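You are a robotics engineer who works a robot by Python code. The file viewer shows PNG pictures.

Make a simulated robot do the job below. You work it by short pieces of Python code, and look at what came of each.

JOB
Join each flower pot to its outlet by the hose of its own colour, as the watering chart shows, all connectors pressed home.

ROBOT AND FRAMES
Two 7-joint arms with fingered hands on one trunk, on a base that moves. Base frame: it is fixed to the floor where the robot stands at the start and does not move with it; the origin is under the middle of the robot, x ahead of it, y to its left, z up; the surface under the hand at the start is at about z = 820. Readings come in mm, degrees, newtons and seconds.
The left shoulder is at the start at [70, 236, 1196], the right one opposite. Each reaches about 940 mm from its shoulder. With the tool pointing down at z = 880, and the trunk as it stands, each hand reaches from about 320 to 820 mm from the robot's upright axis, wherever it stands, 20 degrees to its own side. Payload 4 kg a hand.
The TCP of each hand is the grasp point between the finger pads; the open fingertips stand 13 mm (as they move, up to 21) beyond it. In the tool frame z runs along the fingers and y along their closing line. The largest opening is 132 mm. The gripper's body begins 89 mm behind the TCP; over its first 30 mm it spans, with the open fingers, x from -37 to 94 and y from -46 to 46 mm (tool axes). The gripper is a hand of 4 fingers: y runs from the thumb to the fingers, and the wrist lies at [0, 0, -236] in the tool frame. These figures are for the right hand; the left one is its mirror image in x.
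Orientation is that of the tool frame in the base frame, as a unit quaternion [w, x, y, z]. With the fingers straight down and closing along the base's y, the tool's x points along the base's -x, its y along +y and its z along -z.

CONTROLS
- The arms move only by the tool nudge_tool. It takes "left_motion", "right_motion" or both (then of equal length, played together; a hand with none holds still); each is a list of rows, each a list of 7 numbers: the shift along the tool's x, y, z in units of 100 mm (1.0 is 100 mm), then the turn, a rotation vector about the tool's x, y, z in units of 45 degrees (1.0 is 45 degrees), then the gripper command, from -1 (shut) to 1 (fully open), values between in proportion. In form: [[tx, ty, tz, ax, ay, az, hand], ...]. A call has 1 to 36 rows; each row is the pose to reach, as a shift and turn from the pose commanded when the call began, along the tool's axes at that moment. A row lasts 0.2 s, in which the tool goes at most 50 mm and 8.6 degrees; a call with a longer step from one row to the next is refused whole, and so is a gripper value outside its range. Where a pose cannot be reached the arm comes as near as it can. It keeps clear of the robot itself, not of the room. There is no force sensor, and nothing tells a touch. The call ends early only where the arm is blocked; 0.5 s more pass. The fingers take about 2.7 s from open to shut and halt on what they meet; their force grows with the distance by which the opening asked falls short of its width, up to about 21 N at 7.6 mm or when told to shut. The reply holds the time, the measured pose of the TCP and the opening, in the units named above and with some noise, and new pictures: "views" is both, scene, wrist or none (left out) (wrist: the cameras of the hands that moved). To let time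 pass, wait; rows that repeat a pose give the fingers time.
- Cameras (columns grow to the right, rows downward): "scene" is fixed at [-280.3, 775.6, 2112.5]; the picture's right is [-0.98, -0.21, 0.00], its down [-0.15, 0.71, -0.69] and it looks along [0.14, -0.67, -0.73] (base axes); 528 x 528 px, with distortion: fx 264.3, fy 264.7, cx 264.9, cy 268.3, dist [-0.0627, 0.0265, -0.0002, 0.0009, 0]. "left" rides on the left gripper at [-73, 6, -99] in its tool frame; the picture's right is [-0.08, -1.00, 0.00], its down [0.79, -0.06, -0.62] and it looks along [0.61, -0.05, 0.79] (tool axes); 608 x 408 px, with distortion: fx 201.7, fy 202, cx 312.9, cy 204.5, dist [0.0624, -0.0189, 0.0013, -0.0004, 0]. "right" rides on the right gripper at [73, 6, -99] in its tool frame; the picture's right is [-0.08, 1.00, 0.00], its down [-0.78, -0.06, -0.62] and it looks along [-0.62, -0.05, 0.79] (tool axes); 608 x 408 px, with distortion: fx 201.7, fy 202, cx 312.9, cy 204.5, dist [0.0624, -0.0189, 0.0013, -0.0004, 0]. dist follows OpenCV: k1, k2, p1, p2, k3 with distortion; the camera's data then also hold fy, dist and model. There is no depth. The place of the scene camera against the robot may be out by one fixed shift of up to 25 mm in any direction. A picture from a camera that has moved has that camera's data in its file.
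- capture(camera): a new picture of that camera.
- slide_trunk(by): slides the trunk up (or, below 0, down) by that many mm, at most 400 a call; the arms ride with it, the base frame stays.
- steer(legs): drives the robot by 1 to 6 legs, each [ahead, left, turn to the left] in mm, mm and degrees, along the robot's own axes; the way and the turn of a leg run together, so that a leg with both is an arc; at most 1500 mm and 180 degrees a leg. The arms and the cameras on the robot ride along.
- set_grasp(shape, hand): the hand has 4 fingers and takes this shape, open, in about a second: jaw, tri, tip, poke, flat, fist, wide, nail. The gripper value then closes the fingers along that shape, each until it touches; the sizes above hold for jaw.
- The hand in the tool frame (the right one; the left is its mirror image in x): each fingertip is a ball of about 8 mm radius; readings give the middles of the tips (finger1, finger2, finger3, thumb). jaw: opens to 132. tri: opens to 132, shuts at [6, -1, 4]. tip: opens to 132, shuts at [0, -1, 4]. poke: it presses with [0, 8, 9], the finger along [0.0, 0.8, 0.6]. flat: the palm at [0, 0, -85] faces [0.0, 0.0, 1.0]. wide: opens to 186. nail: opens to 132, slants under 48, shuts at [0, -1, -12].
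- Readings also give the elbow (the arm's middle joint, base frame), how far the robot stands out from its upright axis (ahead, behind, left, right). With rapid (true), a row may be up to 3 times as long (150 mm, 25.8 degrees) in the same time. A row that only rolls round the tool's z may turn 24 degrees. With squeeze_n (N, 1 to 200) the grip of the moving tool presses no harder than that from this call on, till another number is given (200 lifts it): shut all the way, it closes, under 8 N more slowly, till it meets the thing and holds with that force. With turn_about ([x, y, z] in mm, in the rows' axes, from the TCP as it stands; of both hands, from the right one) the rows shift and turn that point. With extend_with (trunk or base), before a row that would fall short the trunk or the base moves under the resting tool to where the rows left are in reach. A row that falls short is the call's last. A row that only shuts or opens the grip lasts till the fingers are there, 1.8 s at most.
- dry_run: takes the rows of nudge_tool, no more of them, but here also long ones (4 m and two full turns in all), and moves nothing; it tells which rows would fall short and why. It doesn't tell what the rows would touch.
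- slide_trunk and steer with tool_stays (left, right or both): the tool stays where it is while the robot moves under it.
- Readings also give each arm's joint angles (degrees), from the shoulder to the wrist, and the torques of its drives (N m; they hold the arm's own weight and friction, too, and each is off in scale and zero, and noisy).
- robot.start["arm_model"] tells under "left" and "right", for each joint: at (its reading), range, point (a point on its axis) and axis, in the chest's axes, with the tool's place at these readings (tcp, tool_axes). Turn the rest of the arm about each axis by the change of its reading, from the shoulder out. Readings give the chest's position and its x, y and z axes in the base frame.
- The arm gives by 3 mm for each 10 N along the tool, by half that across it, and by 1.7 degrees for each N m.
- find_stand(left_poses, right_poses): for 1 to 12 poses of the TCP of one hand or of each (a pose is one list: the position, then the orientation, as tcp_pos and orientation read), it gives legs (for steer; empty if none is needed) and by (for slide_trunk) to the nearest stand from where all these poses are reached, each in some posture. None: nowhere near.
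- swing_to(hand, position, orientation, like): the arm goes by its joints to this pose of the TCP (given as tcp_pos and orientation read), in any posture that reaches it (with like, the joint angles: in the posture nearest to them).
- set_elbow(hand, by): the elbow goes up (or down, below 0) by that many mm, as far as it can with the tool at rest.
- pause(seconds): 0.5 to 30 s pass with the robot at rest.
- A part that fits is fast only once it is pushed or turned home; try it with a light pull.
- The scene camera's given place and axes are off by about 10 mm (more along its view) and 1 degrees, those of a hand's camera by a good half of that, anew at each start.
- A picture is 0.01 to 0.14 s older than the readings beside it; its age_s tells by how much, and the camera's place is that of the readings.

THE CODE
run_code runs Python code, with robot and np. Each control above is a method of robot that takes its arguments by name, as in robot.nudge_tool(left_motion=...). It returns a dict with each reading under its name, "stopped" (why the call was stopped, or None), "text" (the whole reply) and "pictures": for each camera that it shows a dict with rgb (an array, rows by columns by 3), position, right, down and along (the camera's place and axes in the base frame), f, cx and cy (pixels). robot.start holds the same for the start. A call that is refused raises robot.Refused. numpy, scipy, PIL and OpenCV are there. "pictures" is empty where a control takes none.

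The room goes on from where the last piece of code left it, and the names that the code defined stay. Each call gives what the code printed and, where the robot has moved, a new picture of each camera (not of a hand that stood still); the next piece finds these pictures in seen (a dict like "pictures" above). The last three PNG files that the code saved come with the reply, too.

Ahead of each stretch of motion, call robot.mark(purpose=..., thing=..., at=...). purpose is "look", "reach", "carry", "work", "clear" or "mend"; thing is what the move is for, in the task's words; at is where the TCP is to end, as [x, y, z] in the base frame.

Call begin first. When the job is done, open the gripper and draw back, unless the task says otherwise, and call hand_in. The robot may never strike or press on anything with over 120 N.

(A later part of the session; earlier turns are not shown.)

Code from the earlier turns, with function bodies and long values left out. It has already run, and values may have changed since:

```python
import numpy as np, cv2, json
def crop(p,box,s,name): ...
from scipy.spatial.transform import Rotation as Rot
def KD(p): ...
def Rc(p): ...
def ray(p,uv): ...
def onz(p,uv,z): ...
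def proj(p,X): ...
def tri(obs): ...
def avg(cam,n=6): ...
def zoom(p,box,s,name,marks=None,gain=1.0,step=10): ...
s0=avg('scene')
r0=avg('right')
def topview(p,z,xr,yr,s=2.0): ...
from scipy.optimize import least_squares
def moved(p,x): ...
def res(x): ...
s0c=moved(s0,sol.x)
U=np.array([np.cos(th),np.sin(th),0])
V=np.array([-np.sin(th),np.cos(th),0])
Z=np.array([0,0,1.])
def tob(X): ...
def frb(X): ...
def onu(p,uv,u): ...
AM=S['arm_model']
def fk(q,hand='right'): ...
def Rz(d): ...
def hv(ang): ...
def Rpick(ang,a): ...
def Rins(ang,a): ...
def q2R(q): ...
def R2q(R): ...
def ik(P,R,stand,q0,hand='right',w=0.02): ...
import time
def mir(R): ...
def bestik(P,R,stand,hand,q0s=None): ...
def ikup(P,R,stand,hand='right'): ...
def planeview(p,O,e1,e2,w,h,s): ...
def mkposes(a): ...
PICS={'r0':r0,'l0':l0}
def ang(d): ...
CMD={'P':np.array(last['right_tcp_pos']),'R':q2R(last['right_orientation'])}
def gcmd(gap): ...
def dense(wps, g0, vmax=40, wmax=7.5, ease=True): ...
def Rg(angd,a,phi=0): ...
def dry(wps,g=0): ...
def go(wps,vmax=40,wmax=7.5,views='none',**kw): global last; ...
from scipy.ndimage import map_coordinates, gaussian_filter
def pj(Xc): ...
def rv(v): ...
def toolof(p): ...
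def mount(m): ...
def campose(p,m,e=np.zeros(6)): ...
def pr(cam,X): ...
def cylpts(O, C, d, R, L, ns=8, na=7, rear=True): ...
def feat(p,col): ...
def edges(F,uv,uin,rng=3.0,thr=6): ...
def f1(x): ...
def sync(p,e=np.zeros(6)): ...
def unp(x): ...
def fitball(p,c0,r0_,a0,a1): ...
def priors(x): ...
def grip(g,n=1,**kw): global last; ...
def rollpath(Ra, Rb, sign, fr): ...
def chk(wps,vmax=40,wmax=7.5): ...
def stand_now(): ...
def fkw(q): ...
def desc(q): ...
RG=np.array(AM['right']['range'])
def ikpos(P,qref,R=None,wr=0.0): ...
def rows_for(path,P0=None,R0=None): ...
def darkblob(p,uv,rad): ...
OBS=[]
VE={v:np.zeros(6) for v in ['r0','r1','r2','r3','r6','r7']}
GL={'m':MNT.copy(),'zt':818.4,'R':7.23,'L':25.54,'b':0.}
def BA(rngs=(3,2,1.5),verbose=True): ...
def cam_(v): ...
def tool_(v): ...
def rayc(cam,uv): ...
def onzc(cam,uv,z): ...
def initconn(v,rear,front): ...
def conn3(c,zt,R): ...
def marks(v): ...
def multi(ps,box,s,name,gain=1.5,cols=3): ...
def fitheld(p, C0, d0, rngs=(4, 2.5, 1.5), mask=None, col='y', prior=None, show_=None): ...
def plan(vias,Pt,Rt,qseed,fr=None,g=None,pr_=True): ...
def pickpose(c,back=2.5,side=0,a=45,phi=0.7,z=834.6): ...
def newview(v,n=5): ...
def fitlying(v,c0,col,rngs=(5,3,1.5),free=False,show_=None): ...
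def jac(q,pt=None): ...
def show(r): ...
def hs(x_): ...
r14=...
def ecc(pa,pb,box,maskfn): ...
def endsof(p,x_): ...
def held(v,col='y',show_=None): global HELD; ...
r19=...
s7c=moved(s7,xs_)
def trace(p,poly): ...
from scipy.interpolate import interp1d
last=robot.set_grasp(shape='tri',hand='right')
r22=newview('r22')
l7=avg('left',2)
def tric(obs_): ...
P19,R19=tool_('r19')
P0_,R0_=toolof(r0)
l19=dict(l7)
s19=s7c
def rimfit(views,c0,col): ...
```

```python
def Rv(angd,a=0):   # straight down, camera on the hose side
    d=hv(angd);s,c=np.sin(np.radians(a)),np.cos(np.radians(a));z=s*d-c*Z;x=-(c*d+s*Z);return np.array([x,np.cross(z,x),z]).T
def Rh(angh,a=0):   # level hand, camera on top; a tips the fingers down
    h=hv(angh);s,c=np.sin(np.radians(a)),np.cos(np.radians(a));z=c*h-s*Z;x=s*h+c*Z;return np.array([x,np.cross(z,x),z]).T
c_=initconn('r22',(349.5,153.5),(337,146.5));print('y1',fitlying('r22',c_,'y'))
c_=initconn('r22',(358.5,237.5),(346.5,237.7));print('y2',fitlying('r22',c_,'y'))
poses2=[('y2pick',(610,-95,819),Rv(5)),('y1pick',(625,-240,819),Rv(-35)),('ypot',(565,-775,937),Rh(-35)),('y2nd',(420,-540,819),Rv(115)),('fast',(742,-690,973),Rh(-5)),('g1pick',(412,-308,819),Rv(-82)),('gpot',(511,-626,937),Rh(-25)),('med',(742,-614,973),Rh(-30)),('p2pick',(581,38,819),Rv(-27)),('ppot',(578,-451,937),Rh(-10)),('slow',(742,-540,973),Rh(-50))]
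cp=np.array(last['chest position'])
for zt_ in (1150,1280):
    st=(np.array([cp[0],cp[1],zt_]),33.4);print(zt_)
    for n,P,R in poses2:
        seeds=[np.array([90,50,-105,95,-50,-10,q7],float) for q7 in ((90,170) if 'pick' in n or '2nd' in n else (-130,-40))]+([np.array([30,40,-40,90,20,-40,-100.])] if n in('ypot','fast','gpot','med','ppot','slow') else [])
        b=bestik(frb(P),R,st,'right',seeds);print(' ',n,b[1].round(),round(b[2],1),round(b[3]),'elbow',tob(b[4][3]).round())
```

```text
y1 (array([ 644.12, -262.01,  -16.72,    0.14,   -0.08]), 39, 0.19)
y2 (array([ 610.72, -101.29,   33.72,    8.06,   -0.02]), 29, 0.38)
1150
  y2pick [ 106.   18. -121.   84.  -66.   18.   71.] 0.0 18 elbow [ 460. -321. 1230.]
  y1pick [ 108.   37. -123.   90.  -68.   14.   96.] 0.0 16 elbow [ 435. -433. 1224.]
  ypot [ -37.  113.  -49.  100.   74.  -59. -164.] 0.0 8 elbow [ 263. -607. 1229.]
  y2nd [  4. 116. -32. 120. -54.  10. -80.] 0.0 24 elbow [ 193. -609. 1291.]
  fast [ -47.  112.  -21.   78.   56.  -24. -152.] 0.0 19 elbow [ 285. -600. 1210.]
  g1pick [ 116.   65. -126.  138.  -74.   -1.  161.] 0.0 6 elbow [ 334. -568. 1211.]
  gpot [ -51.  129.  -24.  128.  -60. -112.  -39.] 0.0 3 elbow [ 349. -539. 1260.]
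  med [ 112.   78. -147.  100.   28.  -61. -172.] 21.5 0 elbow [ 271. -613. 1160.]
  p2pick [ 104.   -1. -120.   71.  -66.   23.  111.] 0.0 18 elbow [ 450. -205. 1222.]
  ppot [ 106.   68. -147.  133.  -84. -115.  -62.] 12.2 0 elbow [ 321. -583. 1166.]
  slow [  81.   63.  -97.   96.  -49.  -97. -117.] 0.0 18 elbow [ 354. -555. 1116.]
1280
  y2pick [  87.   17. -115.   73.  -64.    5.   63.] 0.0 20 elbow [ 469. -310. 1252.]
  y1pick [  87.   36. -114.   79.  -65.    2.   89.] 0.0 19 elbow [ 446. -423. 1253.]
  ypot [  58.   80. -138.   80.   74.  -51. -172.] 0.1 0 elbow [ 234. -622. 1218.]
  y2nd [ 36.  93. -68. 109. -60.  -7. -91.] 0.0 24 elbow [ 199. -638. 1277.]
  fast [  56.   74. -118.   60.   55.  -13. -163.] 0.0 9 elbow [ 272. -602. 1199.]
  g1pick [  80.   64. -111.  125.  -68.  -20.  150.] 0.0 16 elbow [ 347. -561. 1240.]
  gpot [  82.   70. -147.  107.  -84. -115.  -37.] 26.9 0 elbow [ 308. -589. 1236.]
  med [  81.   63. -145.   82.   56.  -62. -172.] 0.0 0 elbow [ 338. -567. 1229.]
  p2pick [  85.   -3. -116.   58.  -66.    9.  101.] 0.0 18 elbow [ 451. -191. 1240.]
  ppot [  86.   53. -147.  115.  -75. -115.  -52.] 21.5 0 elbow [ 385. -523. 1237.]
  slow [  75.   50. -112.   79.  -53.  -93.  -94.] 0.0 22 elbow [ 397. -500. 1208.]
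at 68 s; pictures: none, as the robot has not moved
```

```python
AX=np.array(AM['right']['axis']);AX/=np.linalg.norm(AX,axis=1,keepdims=True);PN=np.array(AM['right']['point']);AT=np.array(AM['right']['at']);T0=np.array(AM['right']['tcp']);RT0=np.array(AM['right']['tool_axes']).T
KK=[np.array([[0,-a[2],a[1]],[a[2],0,-a[0]],[-a[1],a[0],0]]) for a in AX];K2=[k@k for k in KK]
def fkj(q):
    R=np.eye(3);t=np.zeros(3);P=np.zeros((7,3));A=np.zeros((7,3));th=np.radians(q-AT);s=np.sin(th);c=1-np.cos(th)
    for i in range(7):
        P[i]=R@PN[i]+t;A[i]=R@AX[i];Ri=np.eye(3)+s[i]*KK[i]+c[i]*K2[i];t=R@(PN[i]-Ri@PN[i])+t;R=R@Ri
    X=R@T0+t;return X,R@RT0,P,np.vstack([np.cross(A,X-P).T,A.T*200])*np.pi/180
MID=RG.mean(1);HW=(RG[:,1]-RG[:,0])/2
def fik(P,R,stand,q0,n=60,null=True):
    cp,hd=stand;Rb=Rz(hd);p=Rb.T@(P-cp);Rr=Rb.T@R;q=np.array(q0,float)
    for it in range(n):
        X,Rt,Pj,J=fkj(q);w=cv2.Rodrigues(Rr@Rt.T)[0].ravel();e=np.r_[p-X,w*200]
        Ji=J.T@np.linalg.inv(J@J.T+np.eye(6)*(0.3 if it<n-8 else 0.01));dq=Ji@e
        if null and it<n-8: u=(q-MID)/HW;dq+=(np.eye(7)-Ji@J)@(-25*u**5)
        dq*=min(1,20/np.abs(dq).max());q=np.clip(q+dq,RG[:,0],RG[:,1])
    X,Rt,Pj,J=fkj(q);e=np.linalg.norm(np.r_[p-X,cv2.Rodrigues(Rr@Rt.T)[0].ravel()*200])
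    return q,e,np.min(np.minimum(q-RG[:,0],RG[:,1]-q)),Pj@Rb.T+cp
ins=[p for p in poses2 if 'pick' not in p[0] and '2nd' not in p[0]]+[('y2nd',(420,-540,819),Rv(115)),('g1pick',(412,-308,819),Rv(-82)),('y2pick',(610,-100,819),Rv(25)),('p2pick',(581,38,819),Rv(-27))]
t0=time.time();out=[]
for u in (-160,-80,0):
  for v in (-80,-180,-280):
    for hd in (0,18,35):
      for z in (1150,1270):
        st=(frb((u,v,z)),hd);ms=[]
        for n,P,R in ins:
            sd=[20,20,-10,80,0,0,90] if n in('ypot','fast','gpot','med','ppot','slow') else [70,40,-90,90,-60,0,-80 if n=='y2nd' else 90]
            q,e,mg,J=fik(frb(P),R,st,sd,40);ms.append(round(mg) if e<2 else -round(e))
        out.append(((u,v,hd,z),ms))
print([p[0] for p in ins],time.time()-t0)
for o in sorted(out,key=lambda o:-min(o[1][:7]))[:25]: print(o)
```

```text
code50:16: RuntimeWarning: divide by zero encountered in scalar divide
  dq*=min(1,20/np.abs(dq).max());q=np.clip(q+dq,RG[:,0],RG[:,1])
['ypot', 'fast', 'gpot', 'med', 'ppot', 'slow', 'y2nd', 'g1pick', 'y2pick', 'p2pick'] 9.427179098129272
((0, -80, 35, 1270), [35, 48, 24, 38, 27, 28, 23, 10, 15, 12])
((-80, -80, 35, 1270), [40, 40, 31, 39, 35, 28, 15, 12, 12, -15])
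((0, -180, 35, 1270), [31, 41, 23, 36, 25, 20, 15, 5, 13, -67])
((-160, -180, 35, 1270), [38, 35, 36, 34, 36, 17, 14, 11, -235, -235])
((0, -80, 18, 1270), [37, 47, 35, 34, 34, 22, 14, 12, 10, -203])
((-80, -180, 35, 1270), [35, 46, 32, 35, 35, 20, 13, 11, -53, -181])
((0, -180, 18, 1270), [36, 38, 29, 32, 34, 13, 14, 11, -119, -201])
((0, -80, 0, 1150), [36, 34, 31, 28, 31, 14, 12, 14, -168, -275])
((-80, -280, 35, 1270), [35, 39, 29, 32, 34, 11, 13, 9, -193, -172])
((0, -280, 35, 1270), [33, 37, 21, 33, 28, 11, 12, -16, -20, -159])
((-80, -180, 18, 1150), [39, 38, 25, 32, 31, 12, 10, 11, -147, -207])
((0, -80, 35, 1150), [36, 39, 15, 41, 10, 29, 25, 3, 14, 13])
((-80, -80, 18, 1270), [38, 9, 36, 30, 36, 12, 15, 13, -212, -160])
((-160, -280, 35, 1150), [40, 41, 25, 33, 36, 10, 7, 9, -230, -192])
((-80, -80, 18, 1150), [40, 42, 32, 34, 32, 21, 7, 11, -102, -141])
((0, -180, 18, 1150), [32, 37, 13, 36, 17, 14, 7, 3, -66, -225])
((0, -180, 0, 1150), [37, 30, 24, 26, 30, 6, 14, 13, -275, -393])
((-80, -280, 35, 1150), [28, 39, 12, 35, 22, 13, 5, 0, -174, -167])
((-160, -180, 35, 1150), [41, 50, 28, 38, 33, 21, 4, 9, -190, -209])
((-80, -180, 18, 1270), [35, 39, 37, 27, 35, 4, 15, 11, -181, -198])
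((0, -80, 18, 1150), [38, 45, 20, 37, 19, 24, 4, 11, 13, -86])
((0, -280, 18, 1150), [25, 35, 10, 30, 21, 4, 12, -12, -154, -247])
((-160, -80, 35, 1150), [46, 27, 36, 43, 35, 30, 2, 7, -138, -197])
((0, -280, 18, 1270), [36, 35, 28, 27, 33, 1, 15, 6, -159, -255])
((0, -280, 35, 1150), [16, 36, 1, 33, 10, 11, 2, -51, 5, -146])
at 68 s; pictures: none, as the robot has not moved
```

```python
A_,B_=onz(l7,(487,44),828),onz(l7,(490.5,27.5),828);print(tob(A_),tob(B_),ang(B_-A_))
A_,B_=onz(l7,(424.5,40),828),onz(l7,(437,27),828);print('p2 by left cam',tob((A_+B_)/2),ang(B_-A_))
st=(frb((8,-76,1270)),33.4)
for n,P,R in ins[:6]:
    q,e,mg,J=fik(frb(P),R,st,[20,20,-10,80,0,0,90]);print(n,q.round(),round(e,1),'elbow',tob(J[3]).round(),'j5',tob(J[4]).round())
last=robot.set_grasp(shape='nail',hand='right');CMD['g']=1.0
last=robot.slide_trunk(by=-158,tool_stays='right');show(last)
sync(avg('right',1))
Pt=frb((609,-101,875));Rt=Rv(22)
wps=plan([(570,-200,960)],Pt,Rt,[87,17,-115,73,-64,5,63],g=gcmd(26))
r=chk(wps)
```

```text
[ 596.38 -111.59  828.  ] [624.85 -95.83 828.  ] 28.96462177194638
p2 by left cam [580.58  37.85 828.  ] -27.867937665717037
ypot [ -3.   9.  60.  90. -15.  -4.  99.] 0.0 elbow [ 125. -380.  932.] j5 [ 307. -595.  931.]
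fast [ 14.  27.  52.  64. -41.   0.  96.] 0.0 elbow [ 235. -458.  985.] j5 [ 428. -663.  973.]
gpot [-27.   0.  44. 113.  -6.  -1. 109.] 0.0 elbow [ -13. -344.  949.] j5 [ 225. -494.  935.]
med [  7.  13.  26.  87.  13. -11.  96.] 0.0 elbow [ 201. -376.  942.] j5 [ 470. -459.  958.]
ppot [-30.  10.  17. 117.   9.  -3. 106.] 0.0 elbow [ -13. -387.  958.] j5 [ 268. -398.  932.]
slow [19.  5.  7. 79. 52. -7. 85.] 0.0 elbow [ 259. -308.  953.] j5 [ 541. -299.  963.]
stop None t 72.1 tcp [ 549.  -291.2 1018.8] gap 131.4 q [116.6, 53.0, -121.3, 141.5, -83.8, -36.4, 8.7] tau [13.5, -1.89, 6.91, -1.27, -0.6, -0.76, -0.13] elb [ 375. -518. 1364.] chest z 1273.3
[ 110.   39. -118.  120.  -71.  -15.   27.] tcp [ 570. -200.  960.] z az -8 el -69 pin az -97 el -49 elbow [ 428. -444. 1356.]
code23:10: RuntimeWarning: invalid value encountered in arcsin
  return f"{q.round()} tcp {tob(P).round()} z az {ang(z):.0f} el {np.degrees(np.arcsin(z[2])):.0f} pin az {ang(c):.0f} el {np.degrees(np.arcsin(c[2])):.0f} elbow {tob(J[3]).round()}"
[  96.   19. -118.   81.  -65.   10.   50.] tcp [ 608. -101.  873.] z az -172 el nan pin az -158 el -45 elbow [ 469. -324. 1297.] err 0.0
11 rows: every row is in reach
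at 72 s; pictures: scene, right, left
```

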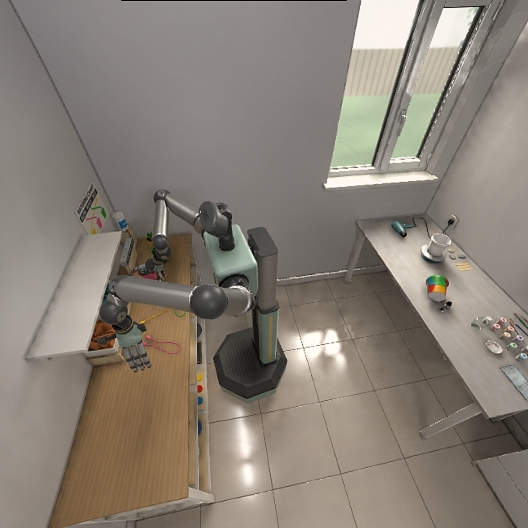

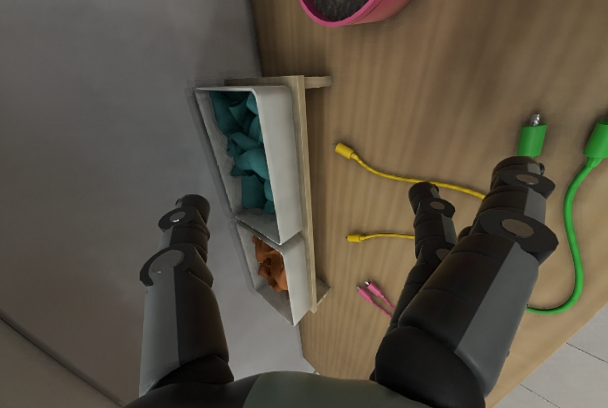

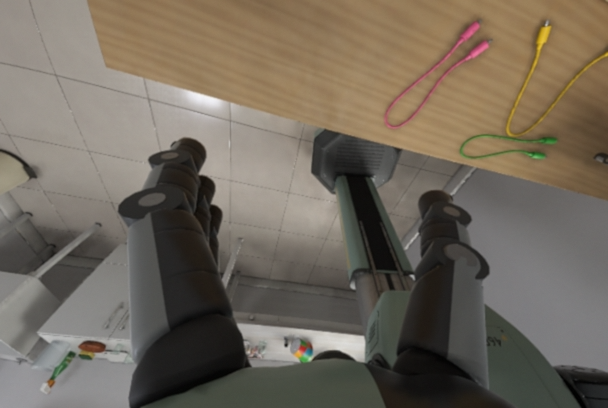

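```python
def desc(q,c=(1,0,0)):
    P,R,J=fkw(q);cc=R@np.array(PIN);z=R[:,2]
    return f"{q.round()} tcp {tob(P).round()} z az {ang(z):.0f} el {np.degrees(np.arcsin(np.clip(z[2],-1,1))):.0f} pin az {ang(cc):.0f} el {np.degrees(np.arcsin(np.clip(cc[2],-1,1))):.0f} elbow {tob(J[3]).round()} j5 {tob(J[4]).round()} j6 {tob(J[5]).round()}"
PIN=(-1,0,0)
Pt=frb((612,-110,858));Rt=Rv(27)
wps=plan([(570,-200,930)],Pt,Rt,[87,17,-115,73,-64,5,63],g=gcmd(44))
r=chk(wps)
if 'every row' in r['text']:
    go(wps,vmax=30,wmax=6);print(desc(np.array(last['right_joint angles'])),last['right_fingertips']);r23=newview('r23',3);print(fitlying('r23',[610.7,-103,29,0],'y',show_='a.png'))
```

```text
[ 106.   37. -119.  114.  -71.  -13.   26.] tcp [ 570. -200.  930.] z az -15 el -73 pin az 59 el 5 elbow [ 437. -433. 1338.] j5 [ 499. -178. 1234.] j6 [ 504. -182. 1156.]
[  94.   20. -118.   79.  -65.    9.   43.] tcp [ 611. -110.  856.] z az -172 el -90 pin az 27 el -0 elbow [ 469. -329. 1283.] j5 [ 601. -106. 1170.] j6 [ 612. -110. 1093.] err 0.0
10 rows: every row is in reach
stop None t 75.8 tcp [ 613.2 -109.7  855.4] gap 41.6 q [92.8, 20.5, -114.9, 78.9, -67.0, 6.9, 42.3] tau [22.87, 1.81, 8.63, -1.29, -0.31, 0.0, -0.09] elb [ 467. -333. 1277.] chest z 1273.0
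  err [ 1.24  0.26 -2.6 ] [-0.12  0.11 -0.09]
[  93.   20. -115.   79.  -67.    7.   42.] tcp [ 611. -110.  857.] z az -62 el -90 pin az 27 el 0 elbow [ 469. -332. 1276.] j5 [ 601. -106. 1171.] j6 [ 610. -110. 1093.] [[22.0, 102.9, -13.2], [0.1, 27.5, -11.8], [-23.5, 101.9, -12.4], [0.3, -31.5, -11.8]]
(array([612.57, -99.65,  27.62,  -0.12,  -4.16]), 38, 0.18)
at 76 s; pictures: scene, right, a.png
```

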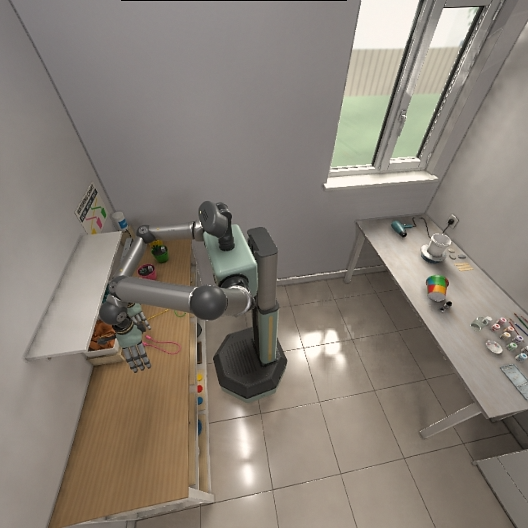

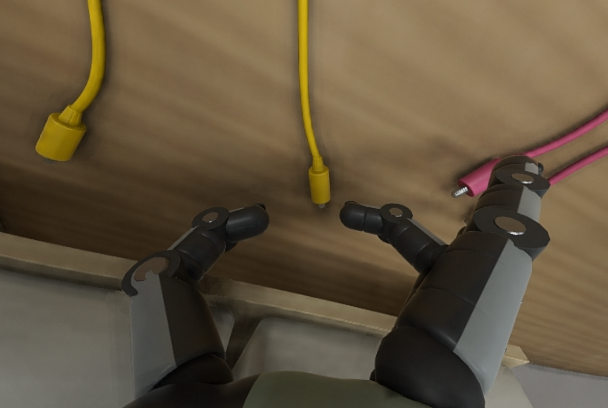

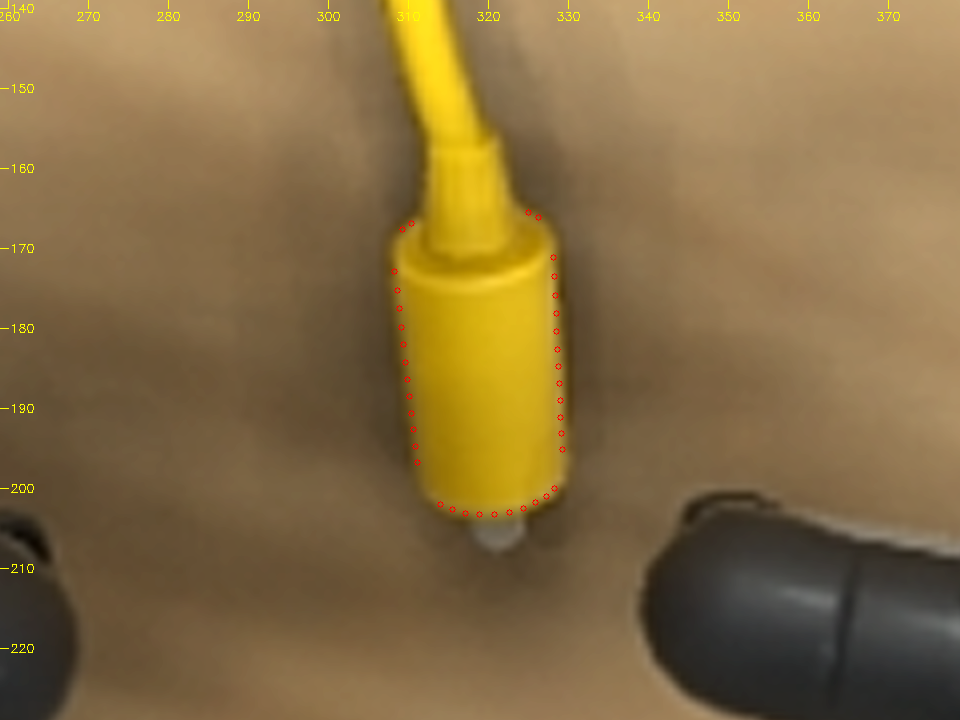

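```python
def fitlying(v,c0,col,rngs=(5,3,1.5),show_=None,ps=5):
    cam=cam_(v);p=PICS[v];F=feat(p,col);R,L=GL['R'],GL['L'];G=p['rgb'].astype(float).max(2)
    def un(x): return conn3(x[:4],GL['zt'],R)
    x=np.r_[c0[:4],0.].astype(float);x0=x.copy()
    for rg in rngs:
        Pp,I=cylpts(cam[0],*un(x),R,L,ns=12,na=11);uv=pr(cam,Pp);e,nn,ok=edges(F,uv,pr(cam,I),rg)
        ok&=map_coordinates(G,[(uv+nn*1.5)[:,1],(uv+nn*1.5)[:,0]],order=1)>50
        def f(x):
            Pp,I=cylpts(cam[0],*un(x),R,L,ns=12,na=11);return np.r_[(((pr(cam,Pp)-e)*nn).sum(1)+GL['b']+x[4])[ok]/0.25,(x[:3]-x0[:3])/30,x[3]/ps,x[4]/0.3]
        s=least_squares(f,x,loss='soft_l1');x=s.x
    if show_:
        c=pr(cam,un(x)[0])[0].astype(int);zoom(p,(c[0]-60,c[1]-45,c[0]+60,c[1]+45),8,show_,marks=pr(cam,cylpts(cam[0],*un(x),R,L,ns=12,na=11)[0])[ok],gain=1.3)
    return x,int(ok.sum()),round(float(np.std(s.fun[:-5])*0.25),2)
c,_,_=o=fitlying('r23',[610.7,-101,28,0],'y');print(o)
sync(r23)
NC=np.array([0,-1.5,-11.8])
def nailpose(c,back=1.5,side=0,z=819.5):
    R=Rv(c[2]);P=frb([c[0],c[1],0])-hv(c[2])*back-hv(c[2]+90)*side-R@NC;P[2]=z;return P,R
Pt,Rt=nailpose(c,side=11,z=822.5)
for nm,f in [('f1',(22,102.9,-13)),('f3',(-23.5,102,-12.4))]: print(nm,tob(Pt+Rt@np.array(f)))
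go([(Pt+Z*12,Rt,gcmd(44)),(Pt,Rt,gcmd(44))],vmax=10)
r24=newview('r24',3);print(tob(toolof(r24)[0]),last['right_fingertips']);print(fitlying('r24',c,'y',show_='a.png'))
```

```text
(array([ 609.81, -100.93,   27.32,   -3.51,   -0.51]), 36, 0.14)
f1 [546.06 -28.73 835.5 ]
f3 [586.9   -8.65 834.9 ]
stop None t 77.1 tcp [ 613.4 -109.8  826.3] gap 42.3 q [89.7, 20.1, -115.6, 77.1, -64.3, 4.8, 41.4] tau [22.36, 1.05, 8.37, -1.63, -0.16, -0.08, 0.02] elb [ 469. -332. 1261.] chest z 1273.0
  err [0.59 0.23 3.8 ] [ 0.24 -0.45 -0.41]
[ 612.69 -110.64  825.5 ] [[22.0, 102.9, -13.2], [-0.2, 30.2, -11.3], [-23.1, 103.1, -12.0], [0.4, -30.5, -11.2]]
(array([ 611.18, -101.06,   28.14,   -2.16,   -0.3 ]), 12, 0.24)
at 77 s; pictures: scene, right, a.png
```

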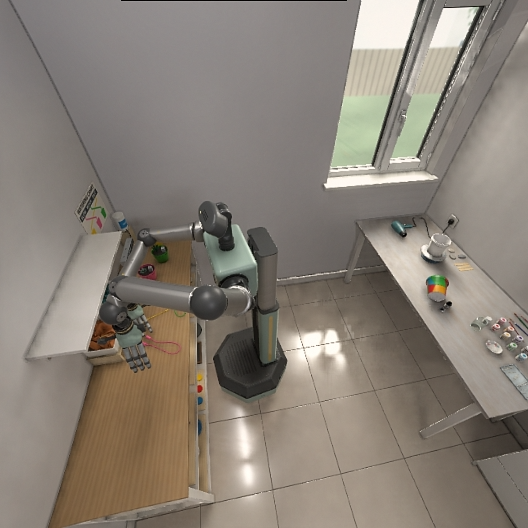

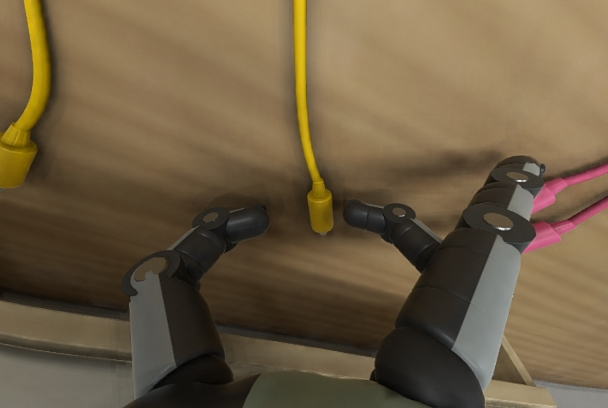

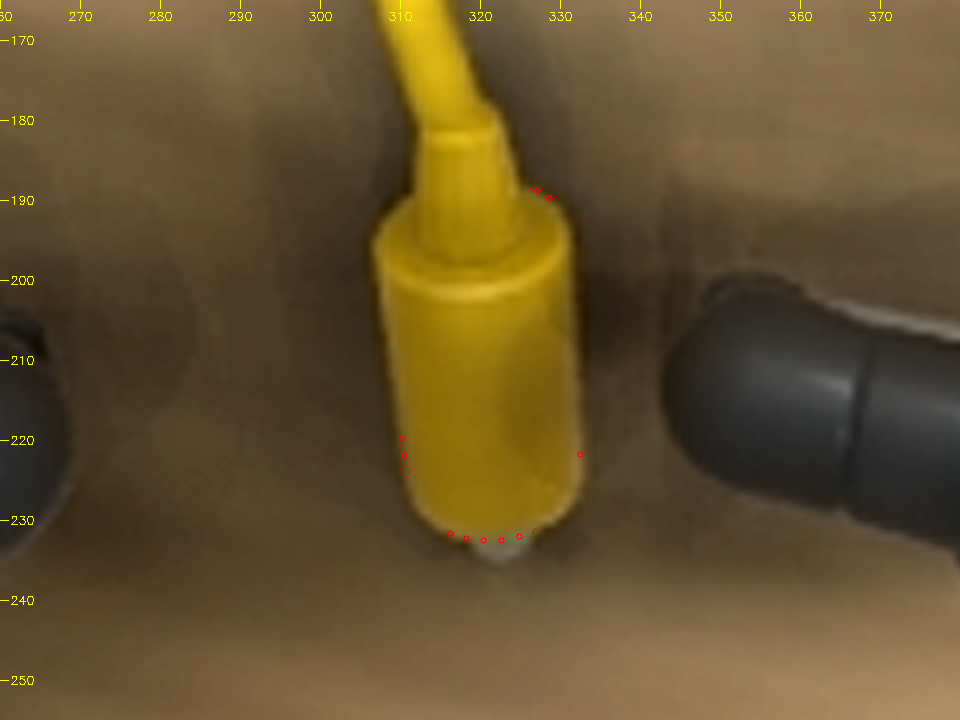

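```python
go([(CMD['P']-Z*6.5,CMD['R'],gcmd(44))],vmax=4)
grip(gcmd(21))
r25=newview('r25',3);print(tob(toolof(r25)[0]))
def fitheld(p,C0,d0,rngs=(4,2.5,1.5),mask=None,col='y',prior=None,show_=None):
    mt=mount(GL['m']);F=feat(p,col);R,L=GL['R'],GL['L']
    def un(x): return x[:3],np.array([np.cos(np.radians(x[3]))*np.cos(np.radians(x[4])),np.sin(np.radians(x[4])),np.sin(np.radians(x[3]))*np.cos(np.radians(x[4]))])
    x=np.r_[C0,d0].astype(float);x0=x.copy();im=p['rgb'].astype(float);G=im.max(2);Sat=(im.max(2)-im.min(2))/(im.max(2)+1)
    for rg in rngs:
        Pp,I=cylpts(mt[0],*un(x),R,L,ns=16,na=13);uv=pr(mt,Pp);e,nn,ok=edges(F,uv,pr(mt,I),rg)
        o=(e+nn*2).T[::-1];ok&=~((map_coordinates(G,o,order=1)<(mask or 70))&(map_coordinates(Sat,o,order=1)<0.3))
        def f(x):
            Pp,I=cylpts(mt[0],*un(x),R,L,ns=16,na=13);return np.r_[(((pr(mt,Pp)-e)*nn).sum(1)+GL['b'])[ok]/0.25,(x-x0)/(prior if prior is not None else [20,20,20,20,20])]
        s=least_squares(f,x,loss='soft_l1');x=s.x
    sd=np.sqrt(np.diag(np.linalg.inv(s.jac.T@s.jac)))
    if show_:
        c=pr(mt,x[:3])[0].astype(int);zoom(p,(c[0]-45,c[1]-45,c[0]+45,c[1]+45),10,show_,marks=pr(mt,cylpts(mt[0],*un(x),R,L,ns=16,na=13)[0])[ok],gain=1.6)
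    return x,sd,int(ok.sum()),un(x)
print(fitheld(r25,[-1.5,2,-8],[180,0],rngs=(7,5,3,1.5),show_='a.png')[:3])
```

```text
stop None t 77.7 tcp [ 612.9 -110.3  820.9] gap 42.3 q [89.2, 19.9, -115.8, 76.5, -63.9, 4.6, 41.1] tau [22.4, 0.77, 8.35, -1.36, -0.26, -0.06, -0.07] elb [ 468. -329. 1257.] chest z 1273.0
  err [ 0.08 -0.2   4.9 ] [ 0.24 -0.45 -0.41]
stop None t 79.4 tcp [ 612.8 -110.2  821. ] gap 21.6 q [89.2, 19.9, -115.8, 76.5, -63.9, 4.6, 41.1] tau [22.35, 1.45, 8.15, -1.57, -0.22, 0.01, -0.1] elb [ 468. -329. 1257.] chest z 1273.0
[[23.3, 100.2, -10.1], [-0.4, 17.9, -10.8], [-22.5, 101.8, -10.7], [0.4, -21.1, -13.6]]
[ 613.14 -110.19  820.53]
(array([ -3.88,   3.22,  -6.2 , 176.61,  -2.1 ]), array([0.52, 0.09, 0.58, 1.16, 0.45]), 28)
at 80 s; pictures: scene, right, a.png
```

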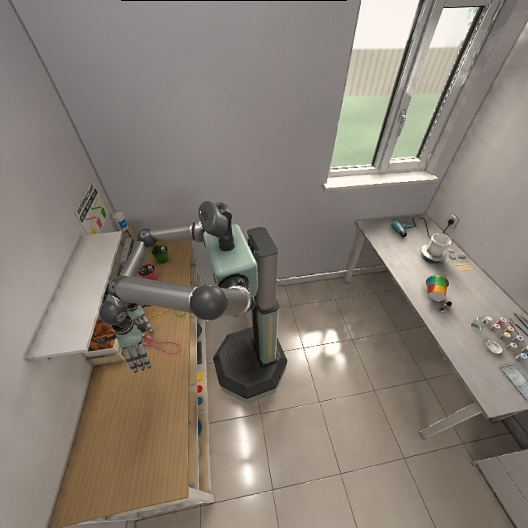

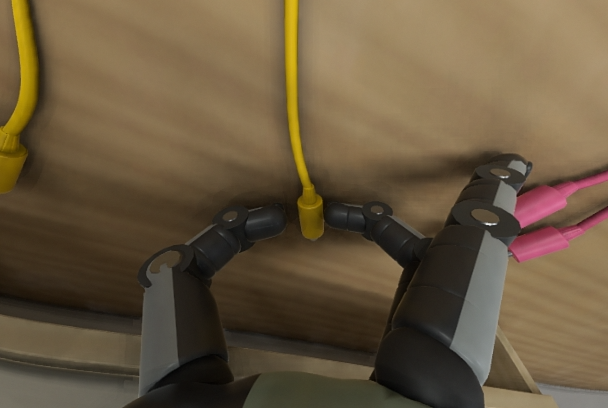

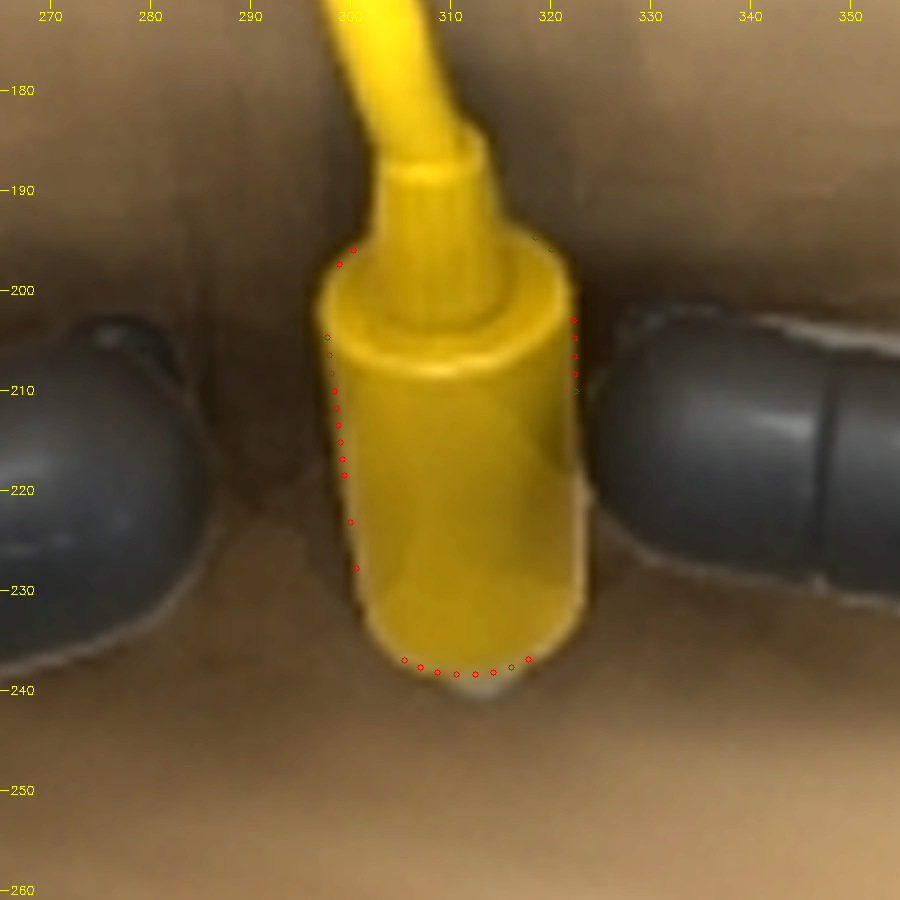

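```python
go([(CMD['P']-Z*3.2+CMD['R'][:,1]*1.5,CMD['R'],gcmd(21))],vmax=2)
r26=newview('r26',3);print(tob(toolof(r26)[0]),last['right_fingertips']);x_=fitheld(r26,[-3.5,2,-8],[178,-2],show_='a.png');print(x_[:3]);HELD=x_[0]
```

```text
stop None t 80.6 tcp [ 614.1 -107.4  817.2] gap 21.6 q [88.8, 19.5, -115.8, 75.8, -63.6, 4.7, 40.8] tau [21.74, 1.2, 8.05, -1.67, -0.2, -0.14, -0.03] elb [ 467. -325. 1254.] chest z 1273.0
  err [1.91 1.35 4.4 ] [ 0.36 -0.33 -0.41]
[ 612.84 -107.82  817.93] [[23.2, 99.1, -9.1], [-0.4, 17.9, -10.8], [-22.6, 102.6, -12.3], [0.4, -21.1, -13.6]]
(array([ -2.64,   1.53,  -9.38, 175.21,  -1.54]), array([0.48, 0.1 , 0.55, 1.27, 0.43]), 22)
at 81 s; pictures: scene, right, a.png
```

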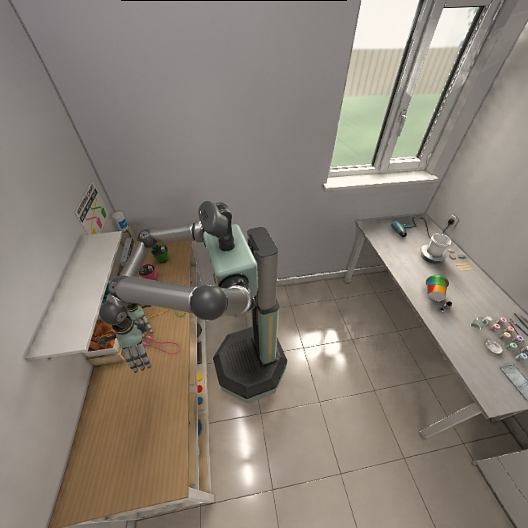

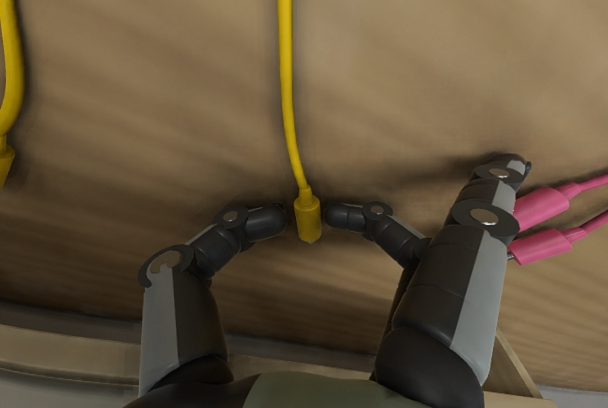

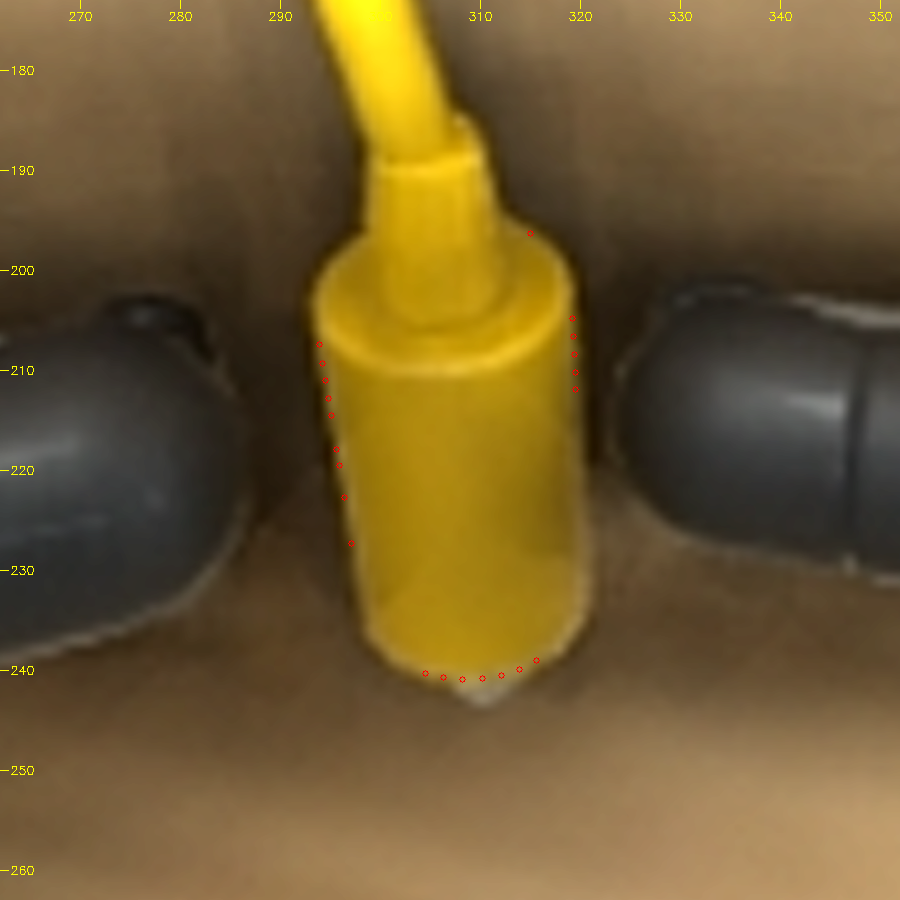

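```python
go([(CMD['P']-Z*2.5,CMD['R'],gcmd(21))],vmax=2)
p=newview('r27',2);print(tob(toolof(p)[0]),last['right_fingertips']);x_=fitheld(p,HELD[:3],HELD[3:]);print(x_[:3]);HELD=x_[0]
def held(v,col='y',show_=None,n=2):
    global HELD
    p=newview(v,n);x_,sd_,n_,_=fitheld(p,HELD[:3],HELD[3:],col=col,show_=show_);print(v,x_,n_,'tips',last['right_fingertips'])
    if n_>12: HELD=x_
    return p
grip(-1.0);r28=held('r28')
robot.mark(purpose='carry',thing='yellow hose connector',at=frb((565,-775,945)).tolist())
go([(CMD['P']+Z*16,CMD['R'],-1),(CMD['P']+Z*50-U*30-V*15,CMD['R'],-1)],vmax=8);r29=held('r29')
multi([p,r28,r29],(275,175,340,255),7,'a.png',gain=1.7)
```

```text
stop None t 81.5 tcp [ 614.1 -108.3  816.3] gap 22.6 q [89.8, 19.0, -117.8, 76.1, -62.3, 5.8, 41.8] tau [20.66, 0.97, 7.05, -2.14, -0.01, -0.17, -0.05] elb [ 469. -322. 1259.] chest z 1271.9
  err [1.96 0.46 6.  ] [ 0.24 -0.45 -0.41]
[ 613.09 -108.65  816.59] [[22.8, 101.2, -12.0], [-0.4, 17.9, -10.8], [-22.6, 102.6, -12.3], [-0.1, -19.5, -13.7]]
(array([ -1.91,   1.74, -11.41, 175.35,  -0.76]), array([0.57, 0.12, 0.62, 1.19, 0.55]), 28)
stop None t 82.2 tcp [ 614.7 -108.2  816.6] gap 13.8 q [89.8, 19.0, -117.8, 76.0, -62.3, 5.9, 41.7] tau [20.43, 1.79, 6.68, -0.8, -0.15, -0.12, 0.0] elb [ 469. -322. 1259.] chest z 1271.9
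[[22.8, 101.0, -10.4], [0.1, 13.2, -11.0], [-22.6, 102.6, -12.3], [-0.4, -15.5, -14.2]]
r28 [ -1.66  -0.05  -9.19 192.2    0.58] 25 tips [[22.8, 101.0, -10.4], [0.1, 13.2, -11.0], [-22.6, 102.6, -12.3], [-0.4, -15.5, -14.2]]
stop None t 84.3 tcp [ 584.7 -123.1  864.7] gap 9.5 q [94.7, 25.6, -114.6, 89.6, -67.0, 3.8, 47.1] tau [21.41, 0.77, 8.75, -1.52, -0.33, 0.08, -0.08] elb [ 463. -364. 1288.] chest z 1271.6
  err [2.55 0.62 4.4 ] [ 0.36 -0.56 -0.41]
r29 [ -4.5   -0.69  -8.16 183.37   0.34] 21 tips [[22.9, 83.7, 2.2], [0.9, 12.5, -12.3], [-23.0, 77.5, 3.7], [0.4, -14.5, -14.2]]
at 84 s; pictures: scene, right, a.png
```

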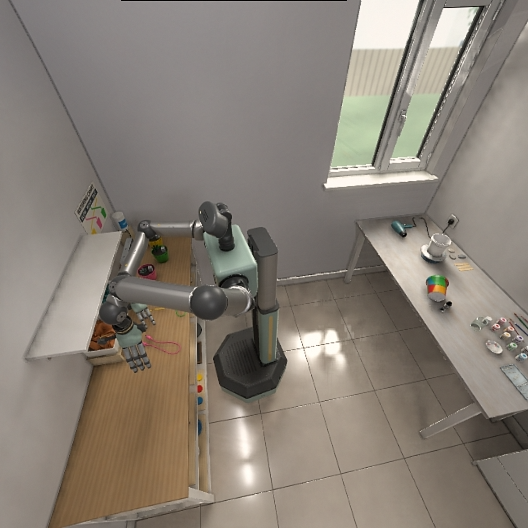

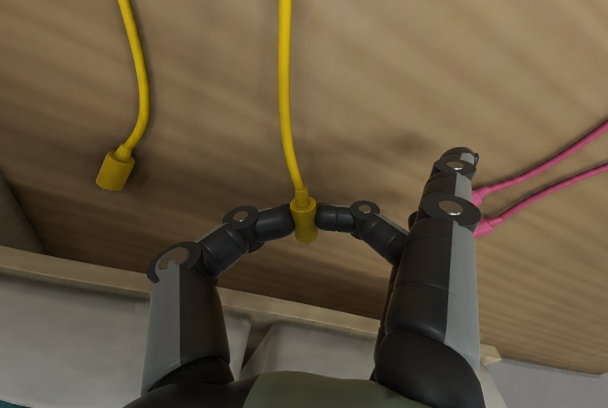

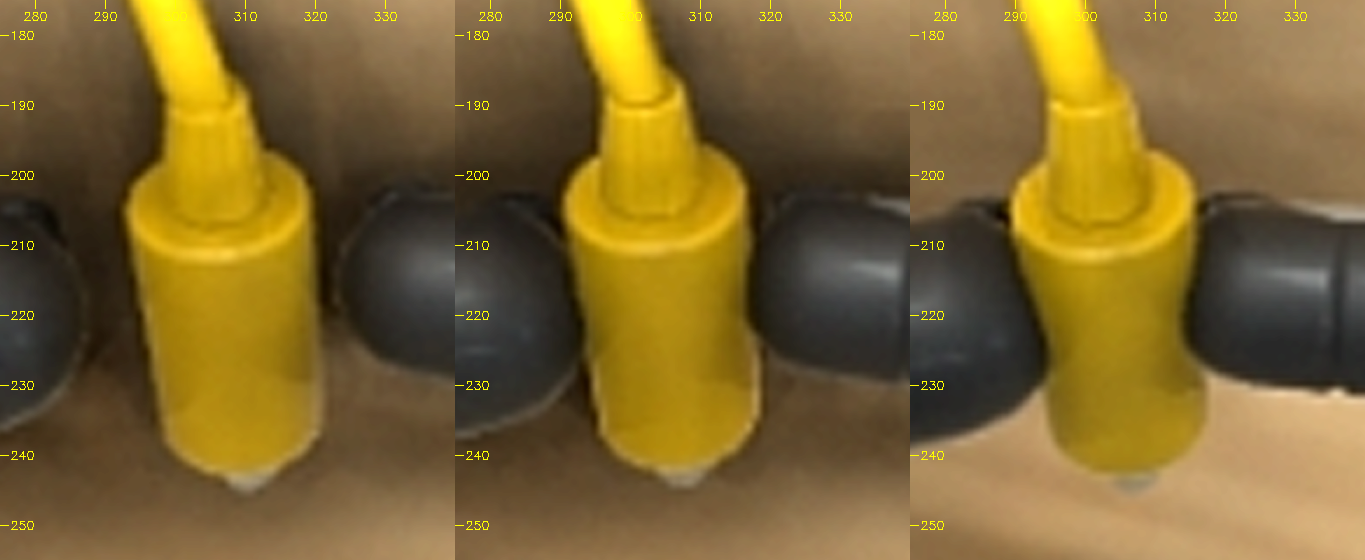

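```python
sync(r29)
def plan(vias,Pt,Rt,qseed,fr=None,g=None,pr_=True):
    qn=np.array(last['right_joint angles']);st=(np.array(last['chest position']),last['robot x, y, heading'][2])
    qB,e,mg,J=fik(Pt,Rt,st,qseed)
    pts_=[CMD['P']]+[frb(p) for p in vias]+[Pt];c=np.cumsum([0]+[np.linalg.norm(b-a) for a,b in zip(pts_,pts_[1:])]);fr=c[1:-1]/c[-1] if fr is None else fr
    g0=CMD['g'];g=g0 if g is None else g;w=[]
    for p_,f in zip(vias,fr):
        q=ikpos(frb(p_),qn+(qB-qn)*f);w.append((frb(p_),fkw(q)[1],g0+(g-g0)*f))
        if pr_: print(desc(q),'y',tob(fkw(q)[1][:,1]).round(1))
    if pr_: print(desc(qB),'err',round(e,1))
    return w+[(Pt,Rt,g)]
wps=plan([(540,-170,940),(510,-240,1010),(495,-330,1060),(480,-430,1080),(460,-540,1080)],frb((440,-660,1060)),Rh(-45),[0,10,55,110,-10,-10,95],fr=[0.08,0.22,0.42,0.62,0.82])
r=chk(wps)
```

```text
[  99.   44. -106.  109.  -72.    4.   52.] tcp [ 540. -170.  940.] z az 86 el -83 pin az 23 el 3 elbow [ 426. -464. 1305.] j5 [ 532. -208. 1252.] j6 [ 538. -199. 1174.] y [-0.4  0.9  0.1]
[ 81.  74. -74. 127. -72.   4.  60.] tcp [ 510. -240. 1010.] z az 68 el -65 pin az 3 el 11 elbow [ 303. -594. 1259.] j5 [ 455. -360. 1296.] j6 [ 473. -332. 1224.] y [-0.1  0.9  0.4]
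[ 52.  93. -39. 135. -70.   8.  71.] tcp [ 495. -330. 1060.] z az 48 el -62 pin az -18 el 12 elbow [ 196. -637. 1291.] j5 [ 388. -434. 1336.] j6 [ 421. -413. 1268.] y [0.2 0.9 0.4]
[-37. -11.  10. 139.  21.   9.  82.] tcp [ 480. -430. 1080.] z az -28 el 17 pin az -31 el -73 elbow [ -70. -266.  982.] j5 [ 211. -290. 1000.] j6 [ 280. -325. 1011.] y [-0.5 -0.9  0. ]
[-34. -10.  26. 139.  21.  -4.  94.] tcp [ 460. -540. 1080.] z az -37 el 12 pin az -26 el -78 elbow [ -55. -281.  971.] j5 [ 214. -357. 1010.] j6 [ 275. -402. 1032.] y [-0.6 -0.8 -0. ]
[-33.   1.  41. 135.  20. -25. 104.] tcp [ 439. -660. 1059.] z az -45 el -0 pin az -164 el -90 elbow [ -43. -353.  970.] j5 [ 216. -449. 1027.] j6 [ 272. -493. 1060.] err 0.0
37 rows: right hand would fall short: row 12, 13, 14, 15, 16, 17, 18, 19 (row 12: joint 2, 3 at its end (1 is at the shoulder); short by 1.0 mm and 7.0 degrees; another posture of the arm reaches the last pose; with extend_with the robot looks for a place from which the rows are in reach)
at 84 s; pictures: scene
```

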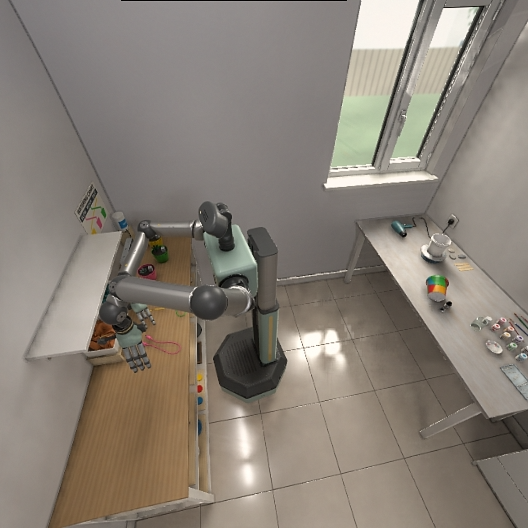

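```python
def optpath(vias,Pt,Rt,qseed,N=14,wp=0.06,g=None,qinit=None,pr_=True,extra=None):
    qn=np.array(last['right_joint angles']);cp=np.array(last['chest position']);hd=last['robot x, y, heading'][2];Rb=Rz(hd)
    qB,e,mg,J=fik(Pt,Rt,(cp,hd),qseed)
    pts_=np.array([CMD['P']]+[frb(p) for p in vias]+[Pt]);ref=interp1d(np.linspace(0,1,len(pts_)),pts_,axis=0)(np.linspace(0,1,N+1))[1:-1]
    Q0=np.array([qn+(qB-qn)*f for f in np.linspace(0,1,N+1)[1:-1]]) if qinit is None else qinit
    Ra=Rb@fkj(qn)[1];Rz_=Rb@fkj(qB)[1];cb=tob(cp)
    def f(x):
        Q=np.vstack([qn,x.reshape(-1,7),qB]);r=[np.diff(Q,axis=0).ravel()*0.06,np.diff(Q,2,axis=0).ravel()*0.2];Rs=[Ra]
        for q,p in zip(Q[1:-1],ref):
            X,R,Pj,_=fkj(q);X=Rb@X+cp;Pj=tob(Pj@Rb.T+cp);Rs.append(Rb@R);el=Pj[3]
            r+=[(X-p)*wp*np.array([1,1,2]),np.maximum(0,14-np.minimum(q-RG[:,0],RG[:,1]-q))*0.6,
                [max(0,-770-el[1])*.2,max(0,250-np.hypot(*(el[:2]-cb[:2])))*.2,max(0,930-Pj[5][2])*.2]+[max(0,min(Pj[k][0]-545,Pj[k][2]-1130,Pj[k][1]+520))*.3 for k in (4,5)]]
        Rs.append(Rz_);W=Rot.from_matrix(np.array([b@a.T for a,b in zip(Rs,Rs[1:])])).as_rotvec()*57.3
        r+=[W.ravel()*0.12,np.diff(W,axis=0).ravel()*0.2];return np.concatenate(r)
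    from scipy.sparse import lil_matrix
    s=least_squares(f,Q0.ravel(),max_nfev=40);Q=s.x.reshape(-1,7);g0=CMD['g'];g=g0 if g is None else g;w=[]
    off=CMD['P']-fkw(qn)[0]
    for i,q in enumerate(Q):
        P,R,_=fkw(q);u_,s_,vt=np.linalg.svd(R);w.append((P+off*(1-(i+1)/N),u_@vt,g0+(g-g0)*(i+1)/N))
        if pr_: print(desc(q),'y',tob(R[:,1]).round(1))
    if pr_: print(desc(qB),'err',round(e,1))
    return w+[(Pt,Rt,g)],Q
t0=time.time()
wps,Q=optpath([(540,-190,950),(525,-290,1010),(510,-400,1040),(475,-530,1050)],frb((450,-660,1040)),Rh(-45),[0,10,55,110,-10,-10,95],N=12);print(time.time()-t0)
r=chk(wps)
```

```text
[ 76.  47. -85. 105. -70.  -5.  51.] tcp [ 551. -139.  896.] z az 84 el -72 pin az 12 el 6 elbow [ 410. -484. 1212.] j5 [ 547. -238. 1194.] j6 [ 544. -212. 1121.] y [-0.2  0.9  0.3]
[ 52.  60. -54. 114. -71.  -5.  55.] tcp [ 543. -176.  933.] z az 76 el -60 pin az -2 el 7 elbow [ 336. -551. 1167.] j5 [ 511. -334. 1204.] j6 [ 515. -292. 1137.] y [-0.   0.9  0.5]
[ 27.  64. -23. 120. -70.  -2.  60.] tcp [ 538. -213.  963.] z az 71 el -51 pin az -15 el 3 elbow [ 272. -583. 1141.] j5 [ 476. -401. 1208.] j6 [ 490. -353. 1148.] y [0.2 0.8 0.6]
[  3.  63.   5. 122. -69.   1.  66.] tcp [ 536. -249.  988.] z az 66 el -44 pin az -26 el -2 elbow [ 213. -596. 1118.] j5 [ 441. -456. 1206.] j6 [ 466. -405. 1151.] y [0.3 0.6 0.7]
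[-17.  57.  29. 124. -66.   5.  71.] tcp [ 533. -290. 1010.] z az 59 el -35 pin az -38 el -10 elbow [ 146. -595. 1093.] j5 [ 395. -507. 1192.] j6 [ 433. -457. 1144.] y [0.5 0.4 0.8]
[-32.  47.  44. 126. -59.   9.  75.] tcp [ 525. -339. 1023.] z az 49 el -25 pin az -49 el -18 elbow [  69. -577. 1072.] j5 [ 334. -546. 1164.] j6 [ 386. -501. 1124.] y [0.5 0.1 0.9]
[-42.  35.  52. 128. -49.  12.  80.] tcp [ 513. -391. 1036.] z az 38 el -16 pin az -61 el -27 elbow [  -3. -542. 1058.] j5 [ 269. -564. 1131.] j6 [ 333. -530. 1101.] y [ 0.5 -0.2  0.8]
[-47.  24.  53. 130. -37.  12.  86.] tcp [ 499. -444. 1042.] z az 24 el -8 pin az -72 el -37 elbow [ -58. -494. 1048.] j5 [ 212. -559. 1094.] j6 [ 286. -540. 1073.] y [ 0.3 -0.5  0.8]
[-48.  14.  51. 130. -24.   9.  91.] tcp [ 488. -500. 1046.] z az 8 el -1 pin az -82 el -48 elbow [ -88. -444. 1036.] j5 [ 177. -538. 1058.] j6 [ 254. -535. 1048.] y [ 0.1 -0.7  0.7]
[-45.   7.  47. 130.  -9.   3.  97.] tcp [ 479. -558. 1046.] z az -9 el 4 pin az -92 el -60 elbow [ -92. -401. 1017.] j5 [ 170. -506. 1027.] j6 [ 247. -520. 1030.] y [-0.2 -0.9  0.5]
[-40.   3.  41. 131.   7.  -9. 101.] tcp [ 469. -613. 1043.] z az -28 el 4 pin az -102 el -74 elbow [ -73. -373.  992.] j5 [ 190. -473. 1009.] j6 [ 261. -504. 1025.] y [-0.5 -0.8  0.3]
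[-33.   2.  38. 132.  23. -23. 103.] tcp [ 449. -660. 1039.] z az -45 el -0 pin az -164 el -90 elbow [ -38. -358.  968.] j5 [ 226. -447. 1010.] j6 [ 282. -493. 1040.] err 0.0
5.163100481033325
31 rows: right hand would fall short: row 25, 26, 27, 28, 29, 30, 31 (row 25: joint 2, 3 at its end (1 is at the shoulder); short by 13.0 mm and 6.0 degrees; another posture of the arm reaches the last pose; with extend_with the robot looks for a place from which the rows are in reach)
at 84 s; pictures: scene
```

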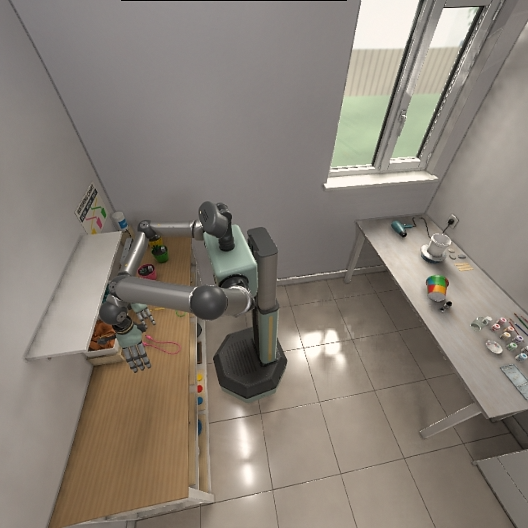

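```python
go(wps[:5],vmax=20,wmax=5);r30=held('r30',n=1)
multi([r28,r29,r30],(275,175,340,255),7,'a.png',gain=1.7)
s7=avg('scene',1);l7=avg('left',1);zoom(s7,(110,260,210,360),8,'b.png');zoom(l7,(430,0,608,200),4.5,'c.png',gain=1.3,step=20)
```

```text
stop None t 88.5 tcp [ 535.9 -290.6 1008.2] gap 9.6 q [85.5, 98.9, -102.9, 126.3, -24.5, 12.4, 80.3] tau [6.36, 1.38, 9.6, 0.89, 1.29, 0.33, -0.05] elb [ 155. -641. 1268.] chest z 1273.7
  err [ 1.72 -1.01 -0.73] [-0.01  0.03 -0.14]
r30 [ -3.39  -1.55  -8.4  210.93  -5.34] 17 tips [[22.9, 83.7, 2.2], [0.2, 11.2, -11.8], [-23.0, 77.5, 3.7], [0.4, -14.5, -14.2]]
at 89 s; pictures: scene, right, a.png, b.png, c.png
```

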